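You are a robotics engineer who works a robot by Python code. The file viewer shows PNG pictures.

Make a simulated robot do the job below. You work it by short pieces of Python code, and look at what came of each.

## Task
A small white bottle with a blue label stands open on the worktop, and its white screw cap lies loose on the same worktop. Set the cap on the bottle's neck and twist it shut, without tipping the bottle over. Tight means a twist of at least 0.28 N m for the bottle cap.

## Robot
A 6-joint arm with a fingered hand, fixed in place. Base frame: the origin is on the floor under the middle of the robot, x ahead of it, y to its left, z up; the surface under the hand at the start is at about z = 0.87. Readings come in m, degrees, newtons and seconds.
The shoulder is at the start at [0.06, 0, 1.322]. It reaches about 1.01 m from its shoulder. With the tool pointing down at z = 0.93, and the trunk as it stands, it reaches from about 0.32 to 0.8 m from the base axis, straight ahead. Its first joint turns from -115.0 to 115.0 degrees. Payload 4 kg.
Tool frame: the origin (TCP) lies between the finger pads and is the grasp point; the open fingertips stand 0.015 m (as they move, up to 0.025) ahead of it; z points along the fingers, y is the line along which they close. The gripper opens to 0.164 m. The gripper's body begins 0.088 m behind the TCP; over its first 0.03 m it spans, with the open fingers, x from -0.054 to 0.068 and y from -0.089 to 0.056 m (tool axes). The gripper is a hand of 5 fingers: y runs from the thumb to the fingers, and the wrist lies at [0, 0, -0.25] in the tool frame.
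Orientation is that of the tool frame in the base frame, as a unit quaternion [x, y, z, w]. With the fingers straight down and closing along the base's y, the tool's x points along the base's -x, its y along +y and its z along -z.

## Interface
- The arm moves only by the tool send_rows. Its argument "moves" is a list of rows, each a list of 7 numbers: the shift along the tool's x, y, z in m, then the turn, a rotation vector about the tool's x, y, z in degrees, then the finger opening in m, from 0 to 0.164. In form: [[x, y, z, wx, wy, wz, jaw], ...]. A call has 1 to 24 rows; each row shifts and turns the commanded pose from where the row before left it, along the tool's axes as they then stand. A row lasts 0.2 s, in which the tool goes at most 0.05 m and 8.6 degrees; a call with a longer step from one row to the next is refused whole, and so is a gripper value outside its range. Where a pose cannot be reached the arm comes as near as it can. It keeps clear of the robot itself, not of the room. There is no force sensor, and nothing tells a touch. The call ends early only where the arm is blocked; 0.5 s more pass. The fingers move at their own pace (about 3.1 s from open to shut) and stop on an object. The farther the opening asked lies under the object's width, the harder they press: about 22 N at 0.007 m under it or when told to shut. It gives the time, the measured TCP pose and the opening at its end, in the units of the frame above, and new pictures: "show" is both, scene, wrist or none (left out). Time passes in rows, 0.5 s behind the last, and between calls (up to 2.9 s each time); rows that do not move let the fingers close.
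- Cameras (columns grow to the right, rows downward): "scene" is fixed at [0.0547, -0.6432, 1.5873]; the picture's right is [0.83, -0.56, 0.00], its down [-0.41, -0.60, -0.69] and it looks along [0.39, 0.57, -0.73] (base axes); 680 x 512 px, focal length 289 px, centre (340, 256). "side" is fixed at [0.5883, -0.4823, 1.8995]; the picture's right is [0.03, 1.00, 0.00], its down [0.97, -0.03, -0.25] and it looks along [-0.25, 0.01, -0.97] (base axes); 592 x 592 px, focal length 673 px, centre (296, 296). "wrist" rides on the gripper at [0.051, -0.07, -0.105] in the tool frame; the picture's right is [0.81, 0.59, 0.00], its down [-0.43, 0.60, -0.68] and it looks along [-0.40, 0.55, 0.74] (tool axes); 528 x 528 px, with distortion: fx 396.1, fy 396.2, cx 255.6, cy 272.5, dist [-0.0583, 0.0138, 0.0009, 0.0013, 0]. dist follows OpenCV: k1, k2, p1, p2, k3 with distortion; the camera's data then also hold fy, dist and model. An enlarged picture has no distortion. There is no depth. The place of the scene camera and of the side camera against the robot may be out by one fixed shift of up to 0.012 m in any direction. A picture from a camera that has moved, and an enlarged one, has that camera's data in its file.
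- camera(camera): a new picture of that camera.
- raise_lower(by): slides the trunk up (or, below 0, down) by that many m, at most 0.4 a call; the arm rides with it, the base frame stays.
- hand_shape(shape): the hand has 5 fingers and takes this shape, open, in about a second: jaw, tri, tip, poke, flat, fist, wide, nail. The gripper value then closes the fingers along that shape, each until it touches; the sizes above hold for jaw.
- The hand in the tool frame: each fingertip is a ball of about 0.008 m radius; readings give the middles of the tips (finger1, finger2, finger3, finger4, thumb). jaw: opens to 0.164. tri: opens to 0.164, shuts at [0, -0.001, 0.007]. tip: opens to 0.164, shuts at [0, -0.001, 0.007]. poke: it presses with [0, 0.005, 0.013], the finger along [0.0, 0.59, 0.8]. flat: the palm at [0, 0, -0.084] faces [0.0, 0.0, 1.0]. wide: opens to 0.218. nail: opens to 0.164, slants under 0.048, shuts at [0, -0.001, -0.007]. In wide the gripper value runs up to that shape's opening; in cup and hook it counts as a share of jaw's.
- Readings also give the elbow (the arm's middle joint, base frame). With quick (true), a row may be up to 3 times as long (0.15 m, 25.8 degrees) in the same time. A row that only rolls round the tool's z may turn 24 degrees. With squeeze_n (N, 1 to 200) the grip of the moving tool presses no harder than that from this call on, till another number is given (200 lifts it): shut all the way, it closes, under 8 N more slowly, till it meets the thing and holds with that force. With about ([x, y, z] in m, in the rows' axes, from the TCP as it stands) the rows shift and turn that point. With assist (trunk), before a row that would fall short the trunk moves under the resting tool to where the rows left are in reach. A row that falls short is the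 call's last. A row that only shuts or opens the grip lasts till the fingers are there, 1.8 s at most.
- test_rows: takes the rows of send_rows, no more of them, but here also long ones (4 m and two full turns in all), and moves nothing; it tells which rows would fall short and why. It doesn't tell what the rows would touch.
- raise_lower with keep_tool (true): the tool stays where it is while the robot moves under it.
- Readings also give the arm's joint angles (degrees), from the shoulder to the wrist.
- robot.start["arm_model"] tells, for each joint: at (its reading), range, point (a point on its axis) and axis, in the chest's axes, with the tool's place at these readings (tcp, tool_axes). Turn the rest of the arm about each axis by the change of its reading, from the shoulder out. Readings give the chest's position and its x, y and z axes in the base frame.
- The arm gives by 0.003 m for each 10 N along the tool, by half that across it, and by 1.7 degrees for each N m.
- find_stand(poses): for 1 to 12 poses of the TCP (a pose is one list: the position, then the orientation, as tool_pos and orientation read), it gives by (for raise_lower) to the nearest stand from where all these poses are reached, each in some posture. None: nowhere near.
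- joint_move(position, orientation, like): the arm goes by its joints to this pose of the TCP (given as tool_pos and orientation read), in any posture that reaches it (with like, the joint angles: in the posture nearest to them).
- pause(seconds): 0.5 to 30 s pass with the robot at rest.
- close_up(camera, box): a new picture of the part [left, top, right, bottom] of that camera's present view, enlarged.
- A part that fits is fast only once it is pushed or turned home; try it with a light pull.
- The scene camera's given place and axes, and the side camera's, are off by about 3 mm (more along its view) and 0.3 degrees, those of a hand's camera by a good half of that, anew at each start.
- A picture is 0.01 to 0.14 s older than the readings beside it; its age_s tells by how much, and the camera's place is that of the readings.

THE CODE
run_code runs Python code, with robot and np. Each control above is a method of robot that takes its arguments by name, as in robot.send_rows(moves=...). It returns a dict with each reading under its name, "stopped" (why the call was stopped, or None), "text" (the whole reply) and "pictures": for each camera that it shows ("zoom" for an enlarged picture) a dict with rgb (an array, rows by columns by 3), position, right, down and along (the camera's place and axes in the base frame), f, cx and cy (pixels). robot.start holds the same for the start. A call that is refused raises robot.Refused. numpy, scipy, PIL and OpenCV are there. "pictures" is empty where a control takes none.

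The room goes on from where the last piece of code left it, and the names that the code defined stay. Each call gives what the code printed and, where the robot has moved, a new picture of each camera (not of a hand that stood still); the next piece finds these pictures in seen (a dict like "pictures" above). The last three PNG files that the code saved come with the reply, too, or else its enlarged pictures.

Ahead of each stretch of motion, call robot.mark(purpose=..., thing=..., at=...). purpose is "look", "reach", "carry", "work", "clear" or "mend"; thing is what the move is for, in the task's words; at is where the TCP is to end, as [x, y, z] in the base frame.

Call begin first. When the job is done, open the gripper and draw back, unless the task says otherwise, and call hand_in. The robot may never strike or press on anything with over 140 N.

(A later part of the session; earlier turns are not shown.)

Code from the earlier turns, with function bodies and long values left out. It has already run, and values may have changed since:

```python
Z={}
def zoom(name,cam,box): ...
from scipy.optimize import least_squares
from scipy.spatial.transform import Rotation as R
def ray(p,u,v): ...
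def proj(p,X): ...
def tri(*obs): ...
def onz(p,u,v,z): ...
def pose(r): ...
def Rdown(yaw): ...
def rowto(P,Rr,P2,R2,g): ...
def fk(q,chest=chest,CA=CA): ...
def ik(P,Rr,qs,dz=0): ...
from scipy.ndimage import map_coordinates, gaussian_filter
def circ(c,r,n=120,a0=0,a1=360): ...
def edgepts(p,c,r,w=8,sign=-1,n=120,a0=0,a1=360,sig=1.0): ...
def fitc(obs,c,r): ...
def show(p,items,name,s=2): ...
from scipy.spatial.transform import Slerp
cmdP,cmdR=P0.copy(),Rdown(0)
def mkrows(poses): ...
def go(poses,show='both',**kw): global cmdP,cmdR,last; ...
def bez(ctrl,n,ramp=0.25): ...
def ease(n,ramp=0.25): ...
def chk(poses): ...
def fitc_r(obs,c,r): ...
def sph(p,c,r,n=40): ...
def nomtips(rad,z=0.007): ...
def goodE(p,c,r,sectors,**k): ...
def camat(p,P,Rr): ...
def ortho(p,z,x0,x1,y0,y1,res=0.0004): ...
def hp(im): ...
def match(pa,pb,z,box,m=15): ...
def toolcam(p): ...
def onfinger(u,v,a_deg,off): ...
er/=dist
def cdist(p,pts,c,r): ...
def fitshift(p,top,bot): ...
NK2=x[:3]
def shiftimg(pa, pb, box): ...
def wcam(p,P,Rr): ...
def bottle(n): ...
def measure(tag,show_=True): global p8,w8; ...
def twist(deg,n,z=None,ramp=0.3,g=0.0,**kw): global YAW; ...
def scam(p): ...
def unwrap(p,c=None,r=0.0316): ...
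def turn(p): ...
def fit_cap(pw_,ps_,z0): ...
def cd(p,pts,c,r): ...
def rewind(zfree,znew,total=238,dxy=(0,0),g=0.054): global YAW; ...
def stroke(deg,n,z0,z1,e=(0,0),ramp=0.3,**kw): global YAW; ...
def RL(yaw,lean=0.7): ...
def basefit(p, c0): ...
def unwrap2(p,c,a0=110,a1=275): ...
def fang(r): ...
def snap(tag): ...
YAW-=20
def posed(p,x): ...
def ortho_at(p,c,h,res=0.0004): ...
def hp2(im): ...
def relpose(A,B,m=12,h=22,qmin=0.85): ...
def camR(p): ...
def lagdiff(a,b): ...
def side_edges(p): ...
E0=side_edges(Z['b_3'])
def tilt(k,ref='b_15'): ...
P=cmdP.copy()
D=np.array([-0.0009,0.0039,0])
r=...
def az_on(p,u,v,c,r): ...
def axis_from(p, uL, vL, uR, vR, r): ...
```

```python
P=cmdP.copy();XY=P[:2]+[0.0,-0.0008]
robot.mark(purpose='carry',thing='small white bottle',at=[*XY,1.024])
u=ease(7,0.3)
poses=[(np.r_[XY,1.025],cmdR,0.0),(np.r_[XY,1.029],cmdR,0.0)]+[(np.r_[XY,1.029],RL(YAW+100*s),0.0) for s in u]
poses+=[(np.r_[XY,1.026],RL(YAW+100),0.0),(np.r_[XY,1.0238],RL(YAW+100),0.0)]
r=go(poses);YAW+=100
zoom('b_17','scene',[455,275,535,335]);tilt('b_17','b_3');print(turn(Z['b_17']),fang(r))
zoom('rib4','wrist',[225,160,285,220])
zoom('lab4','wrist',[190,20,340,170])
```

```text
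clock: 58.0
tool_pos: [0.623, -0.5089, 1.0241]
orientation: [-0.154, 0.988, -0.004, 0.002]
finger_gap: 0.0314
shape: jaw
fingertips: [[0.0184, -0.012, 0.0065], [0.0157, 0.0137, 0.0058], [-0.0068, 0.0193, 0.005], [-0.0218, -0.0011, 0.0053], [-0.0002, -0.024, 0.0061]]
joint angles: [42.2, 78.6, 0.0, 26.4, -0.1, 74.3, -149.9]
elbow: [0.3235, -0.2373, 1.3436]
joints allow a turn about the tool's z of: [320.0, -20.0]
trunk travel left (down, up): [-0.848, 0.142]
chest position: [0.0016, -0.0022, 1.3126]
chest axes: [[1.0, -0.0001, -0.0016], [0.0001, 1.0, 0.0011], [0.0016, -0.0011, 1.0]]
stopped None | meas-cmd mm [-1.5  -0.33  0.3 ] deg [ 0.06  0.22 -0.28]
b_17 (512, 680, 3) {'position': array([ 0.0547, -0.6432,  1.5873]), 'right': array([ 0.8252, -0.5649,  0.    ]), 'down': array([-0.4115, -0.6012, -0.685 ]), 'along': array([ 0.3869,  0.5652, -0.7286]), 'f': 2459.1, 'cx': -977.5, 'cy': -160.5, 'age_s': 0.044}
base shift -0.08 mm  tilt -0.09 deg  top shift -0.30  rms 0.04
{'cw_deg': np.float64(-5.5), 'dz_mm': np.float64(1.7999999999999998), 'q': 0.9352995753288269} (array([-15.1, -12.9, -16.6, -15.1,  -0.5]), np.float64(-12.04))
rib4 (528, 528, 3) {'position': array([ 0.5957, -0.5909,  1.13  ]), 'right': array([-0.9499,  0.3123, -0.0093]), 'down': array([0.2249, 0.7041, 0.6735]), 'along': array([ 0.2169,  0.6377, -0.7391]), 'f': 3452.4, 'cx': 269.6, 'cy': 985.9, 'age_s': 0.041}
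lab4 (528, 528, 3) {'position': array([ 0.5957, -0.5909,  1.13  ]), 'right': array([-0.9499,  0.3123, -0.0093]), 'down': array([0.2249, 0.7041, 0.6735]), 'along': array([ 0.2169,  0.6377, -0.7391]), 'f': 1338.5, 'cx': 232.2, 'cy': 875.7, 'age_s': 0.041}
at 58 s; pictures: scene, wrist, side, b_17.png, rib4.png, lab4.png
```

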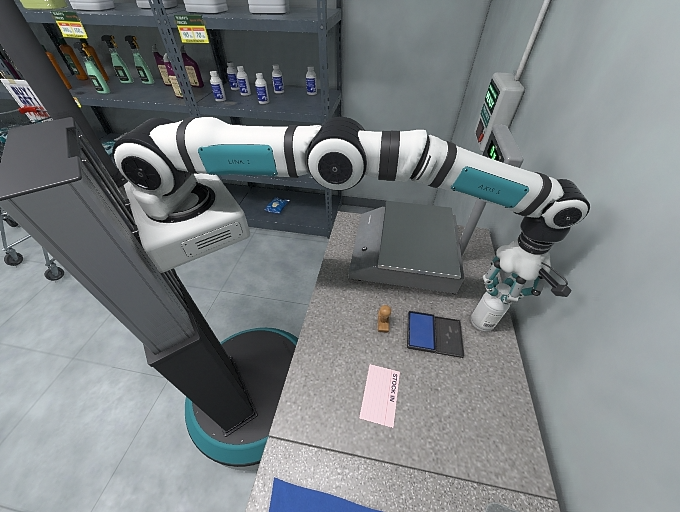

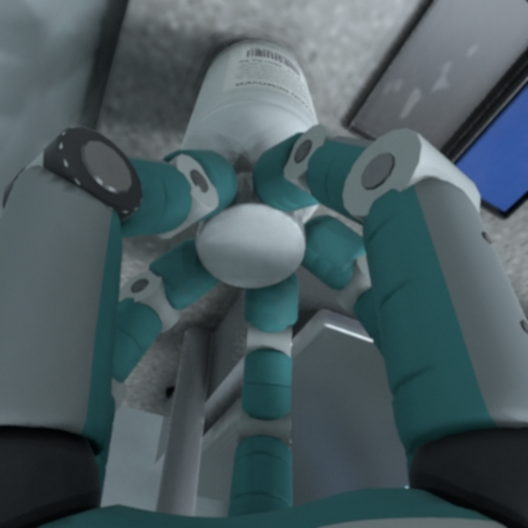

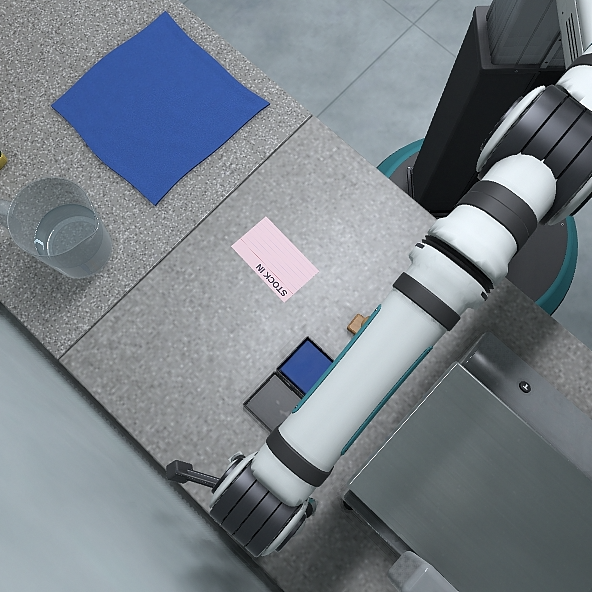

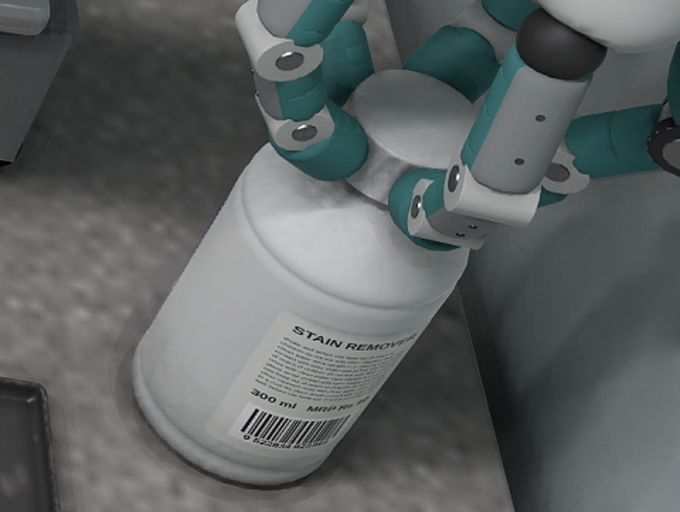

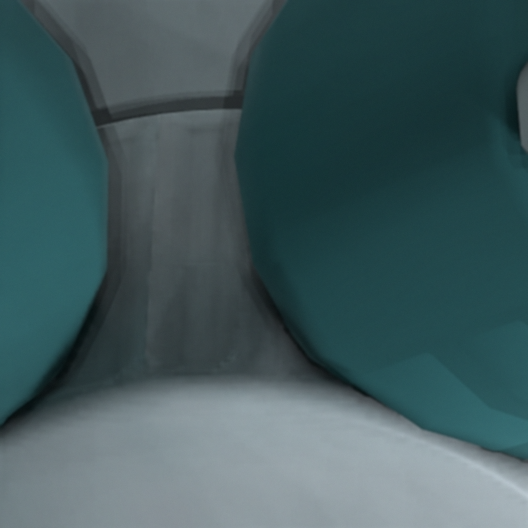

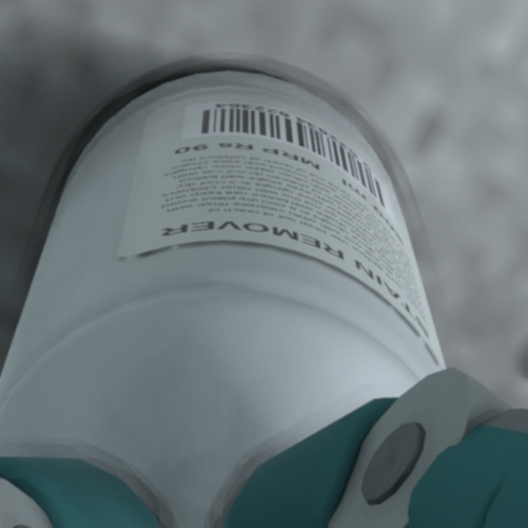

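```python
P=cmdP.copy();E=np.array([0.46,-0.37,1.17])
robot.mark(purpose='clear',thing='white screw cap',at=E.tolist())
B,u=bez([P,P+[0,0,0.075],P+[-0.03,0.027,0.12],E],11,0.35)
R_a=cmdR;sl=Slerp([0,1],R.concatenate([R_a,Rdown(0)]))
poses=[(P,cmdR,0.056)]
for b,s in zip(B,u):
    back=(P-b)[:2]@er
    poses.append((b,sl(min(s,1.0)),float(np.clip(0.056+max(back,0)*1.2,0.056,0.164))))
print(B);chk(poses)
r=go(poses)
zoom('f_scene','scene',[455,275,535,335])
zoom('f_side','side',[218,442,318,542])
print(turn(Z['f_scene']));tilt('f_scene','b_3')
```

```text
[[ 0.6244 -0.5085  1.0309]
 [ 0.6229 -0.5072  1.0509]
 [ 0.6161 -0.5012  1.0791]
 [ 0.6005 -0.4877  1.1067]
 [ 0.5788 -0.4693  1.1269]
 [ 0.5545 -0.4488  1.1412]
 [ 0.5289 -0.4274  1.1519]
 [ 0.5031 -0.4058  1.16  ]
 [ 0.4806 -0.3871  1.1656]
 [ 0.4654 -0.3745  1.1689]
 [ 0.46   -0.37    1.17  ]]
max step 0.03495448770073886 2.186623653022904
every row is in reach
fingertips at the last pose, as now bent (base frame): [[0.44, -0.382, 1.164], [0.443, -0.356, 1.165], [0.466, -0.35, 1.166], [0.482, -0.371, 1.164], [0.459, -0.394, 1.164]]
clock: 62.5
tool_pos: [0.4586, -0.3706, 1.17]
orientation: [0.001, 1.0, 0.001, -0.001]
finger_gap: 0.1637
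shape: jaw
fingertips: [[0.0868, -0.0283, 0.0068], [0.0531, 0.0731, 0.0062], [-0.0533, 0.0732, 0.0063], [-0.086, -0.0281, 0.0064], [0.0004, -0.0901, 0.0064]]
joint angles: [43.0, 25.4, 0.0, 98.5, 0.0, 56.2, -133.0]
elbow: [0.1967, -0.1284, 1.6153]
joints allow a turn about the tool's z of: [300.0, -40.0]
trunk travel left (down, up): [-0.84, 0.15]
chest position: [0.0004, -0.0016, 1.3114]
chest axes: [[1.0, 0.0, -0.0011], [0.0, 1.0, 0.0005], [0.0011, -0.0005, 1.0]]
stopped None | meas-cmd mm [-1.4 -0.6  0. ] deg [ 0.11  0.11 -0.11]
f_scene (512, 680, 3) {'position': array([ 0.0547, -0.6432,  1.5873]), 'right': array([ 0.8252, -0.5649,  0.    ]), 'down': array([-0.4115, -0.6012, -0.685 ]), 'along': array([ 0.3869,  0.5652, -0.7286]), 'f': 2459.1, 'cx': -977.5, 'cy': -160.5, 'age_s': 0.043}
f_side (592, 592, 3) {'position': array([ 0.5883, -0.4823,  1.8995]), 'right': array([0.0267, 0.9996, 0.    ]), 'down': array([ 0.9683, -0.0259, -0.2485]), 'along': array([-0.2484,  0.0066, -0.9686]), 'f': 3986.0, 'cx': 461.8, 'cy': -864.3, 'age_s': 0.025}
{'cw_deg': np.float64(-5.5), 'dz_mm': np.float64(1.65), 'q': 0.9386656880378723}
base shift -0.08 mm  tilt -0.04 deg  top shift -0.19  rms 0.03
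at 62 s; pictures: scene, wrist, side, f_scene.png, f_side.png
```

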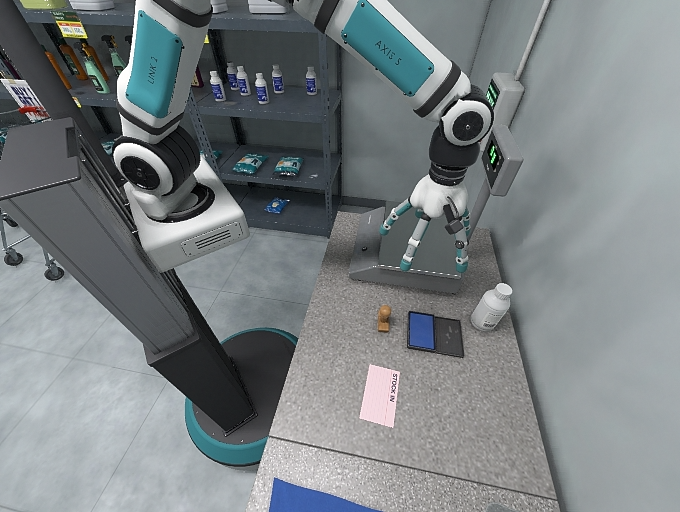

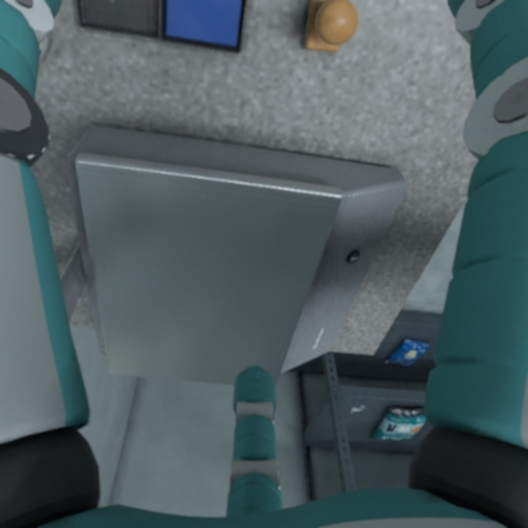

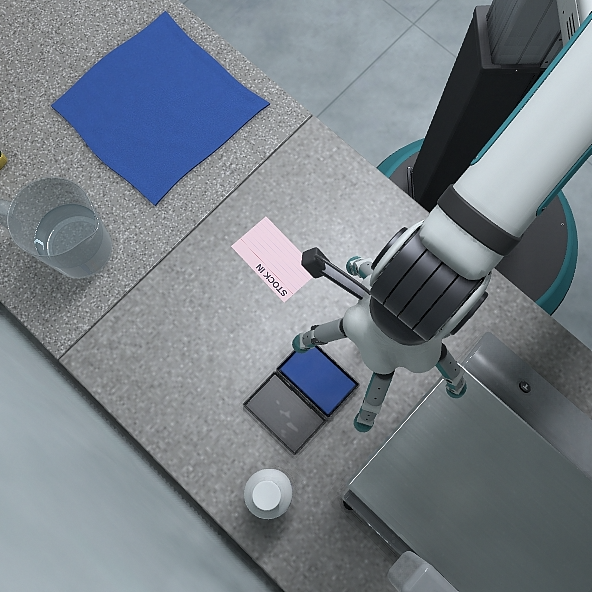

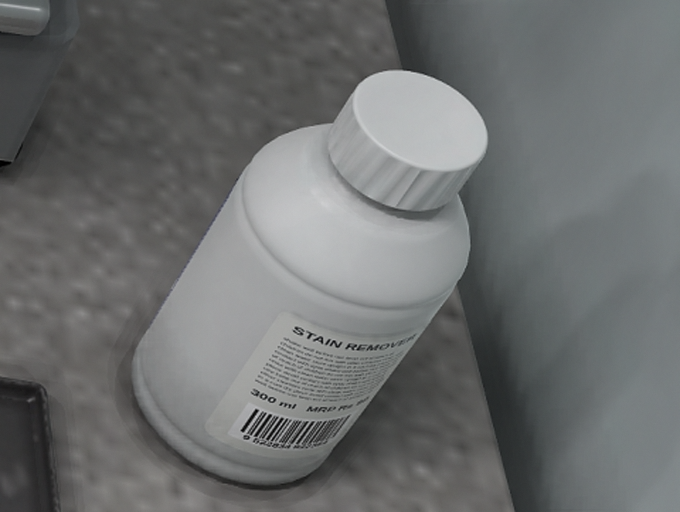

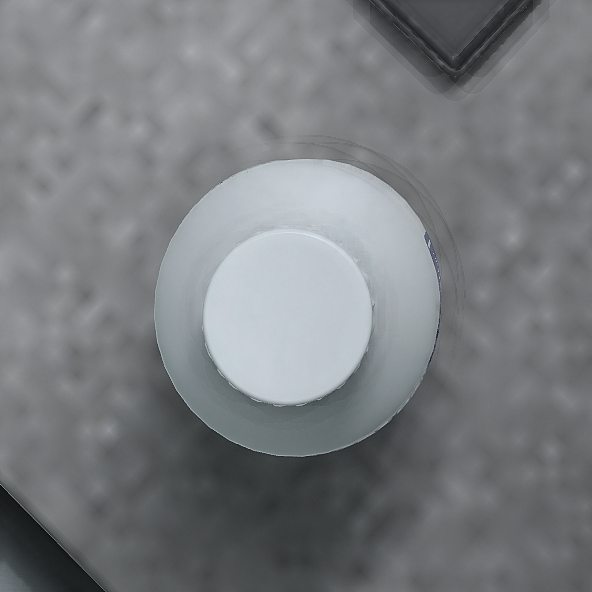

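Request:
hand_in()

```text
Handed in.
```

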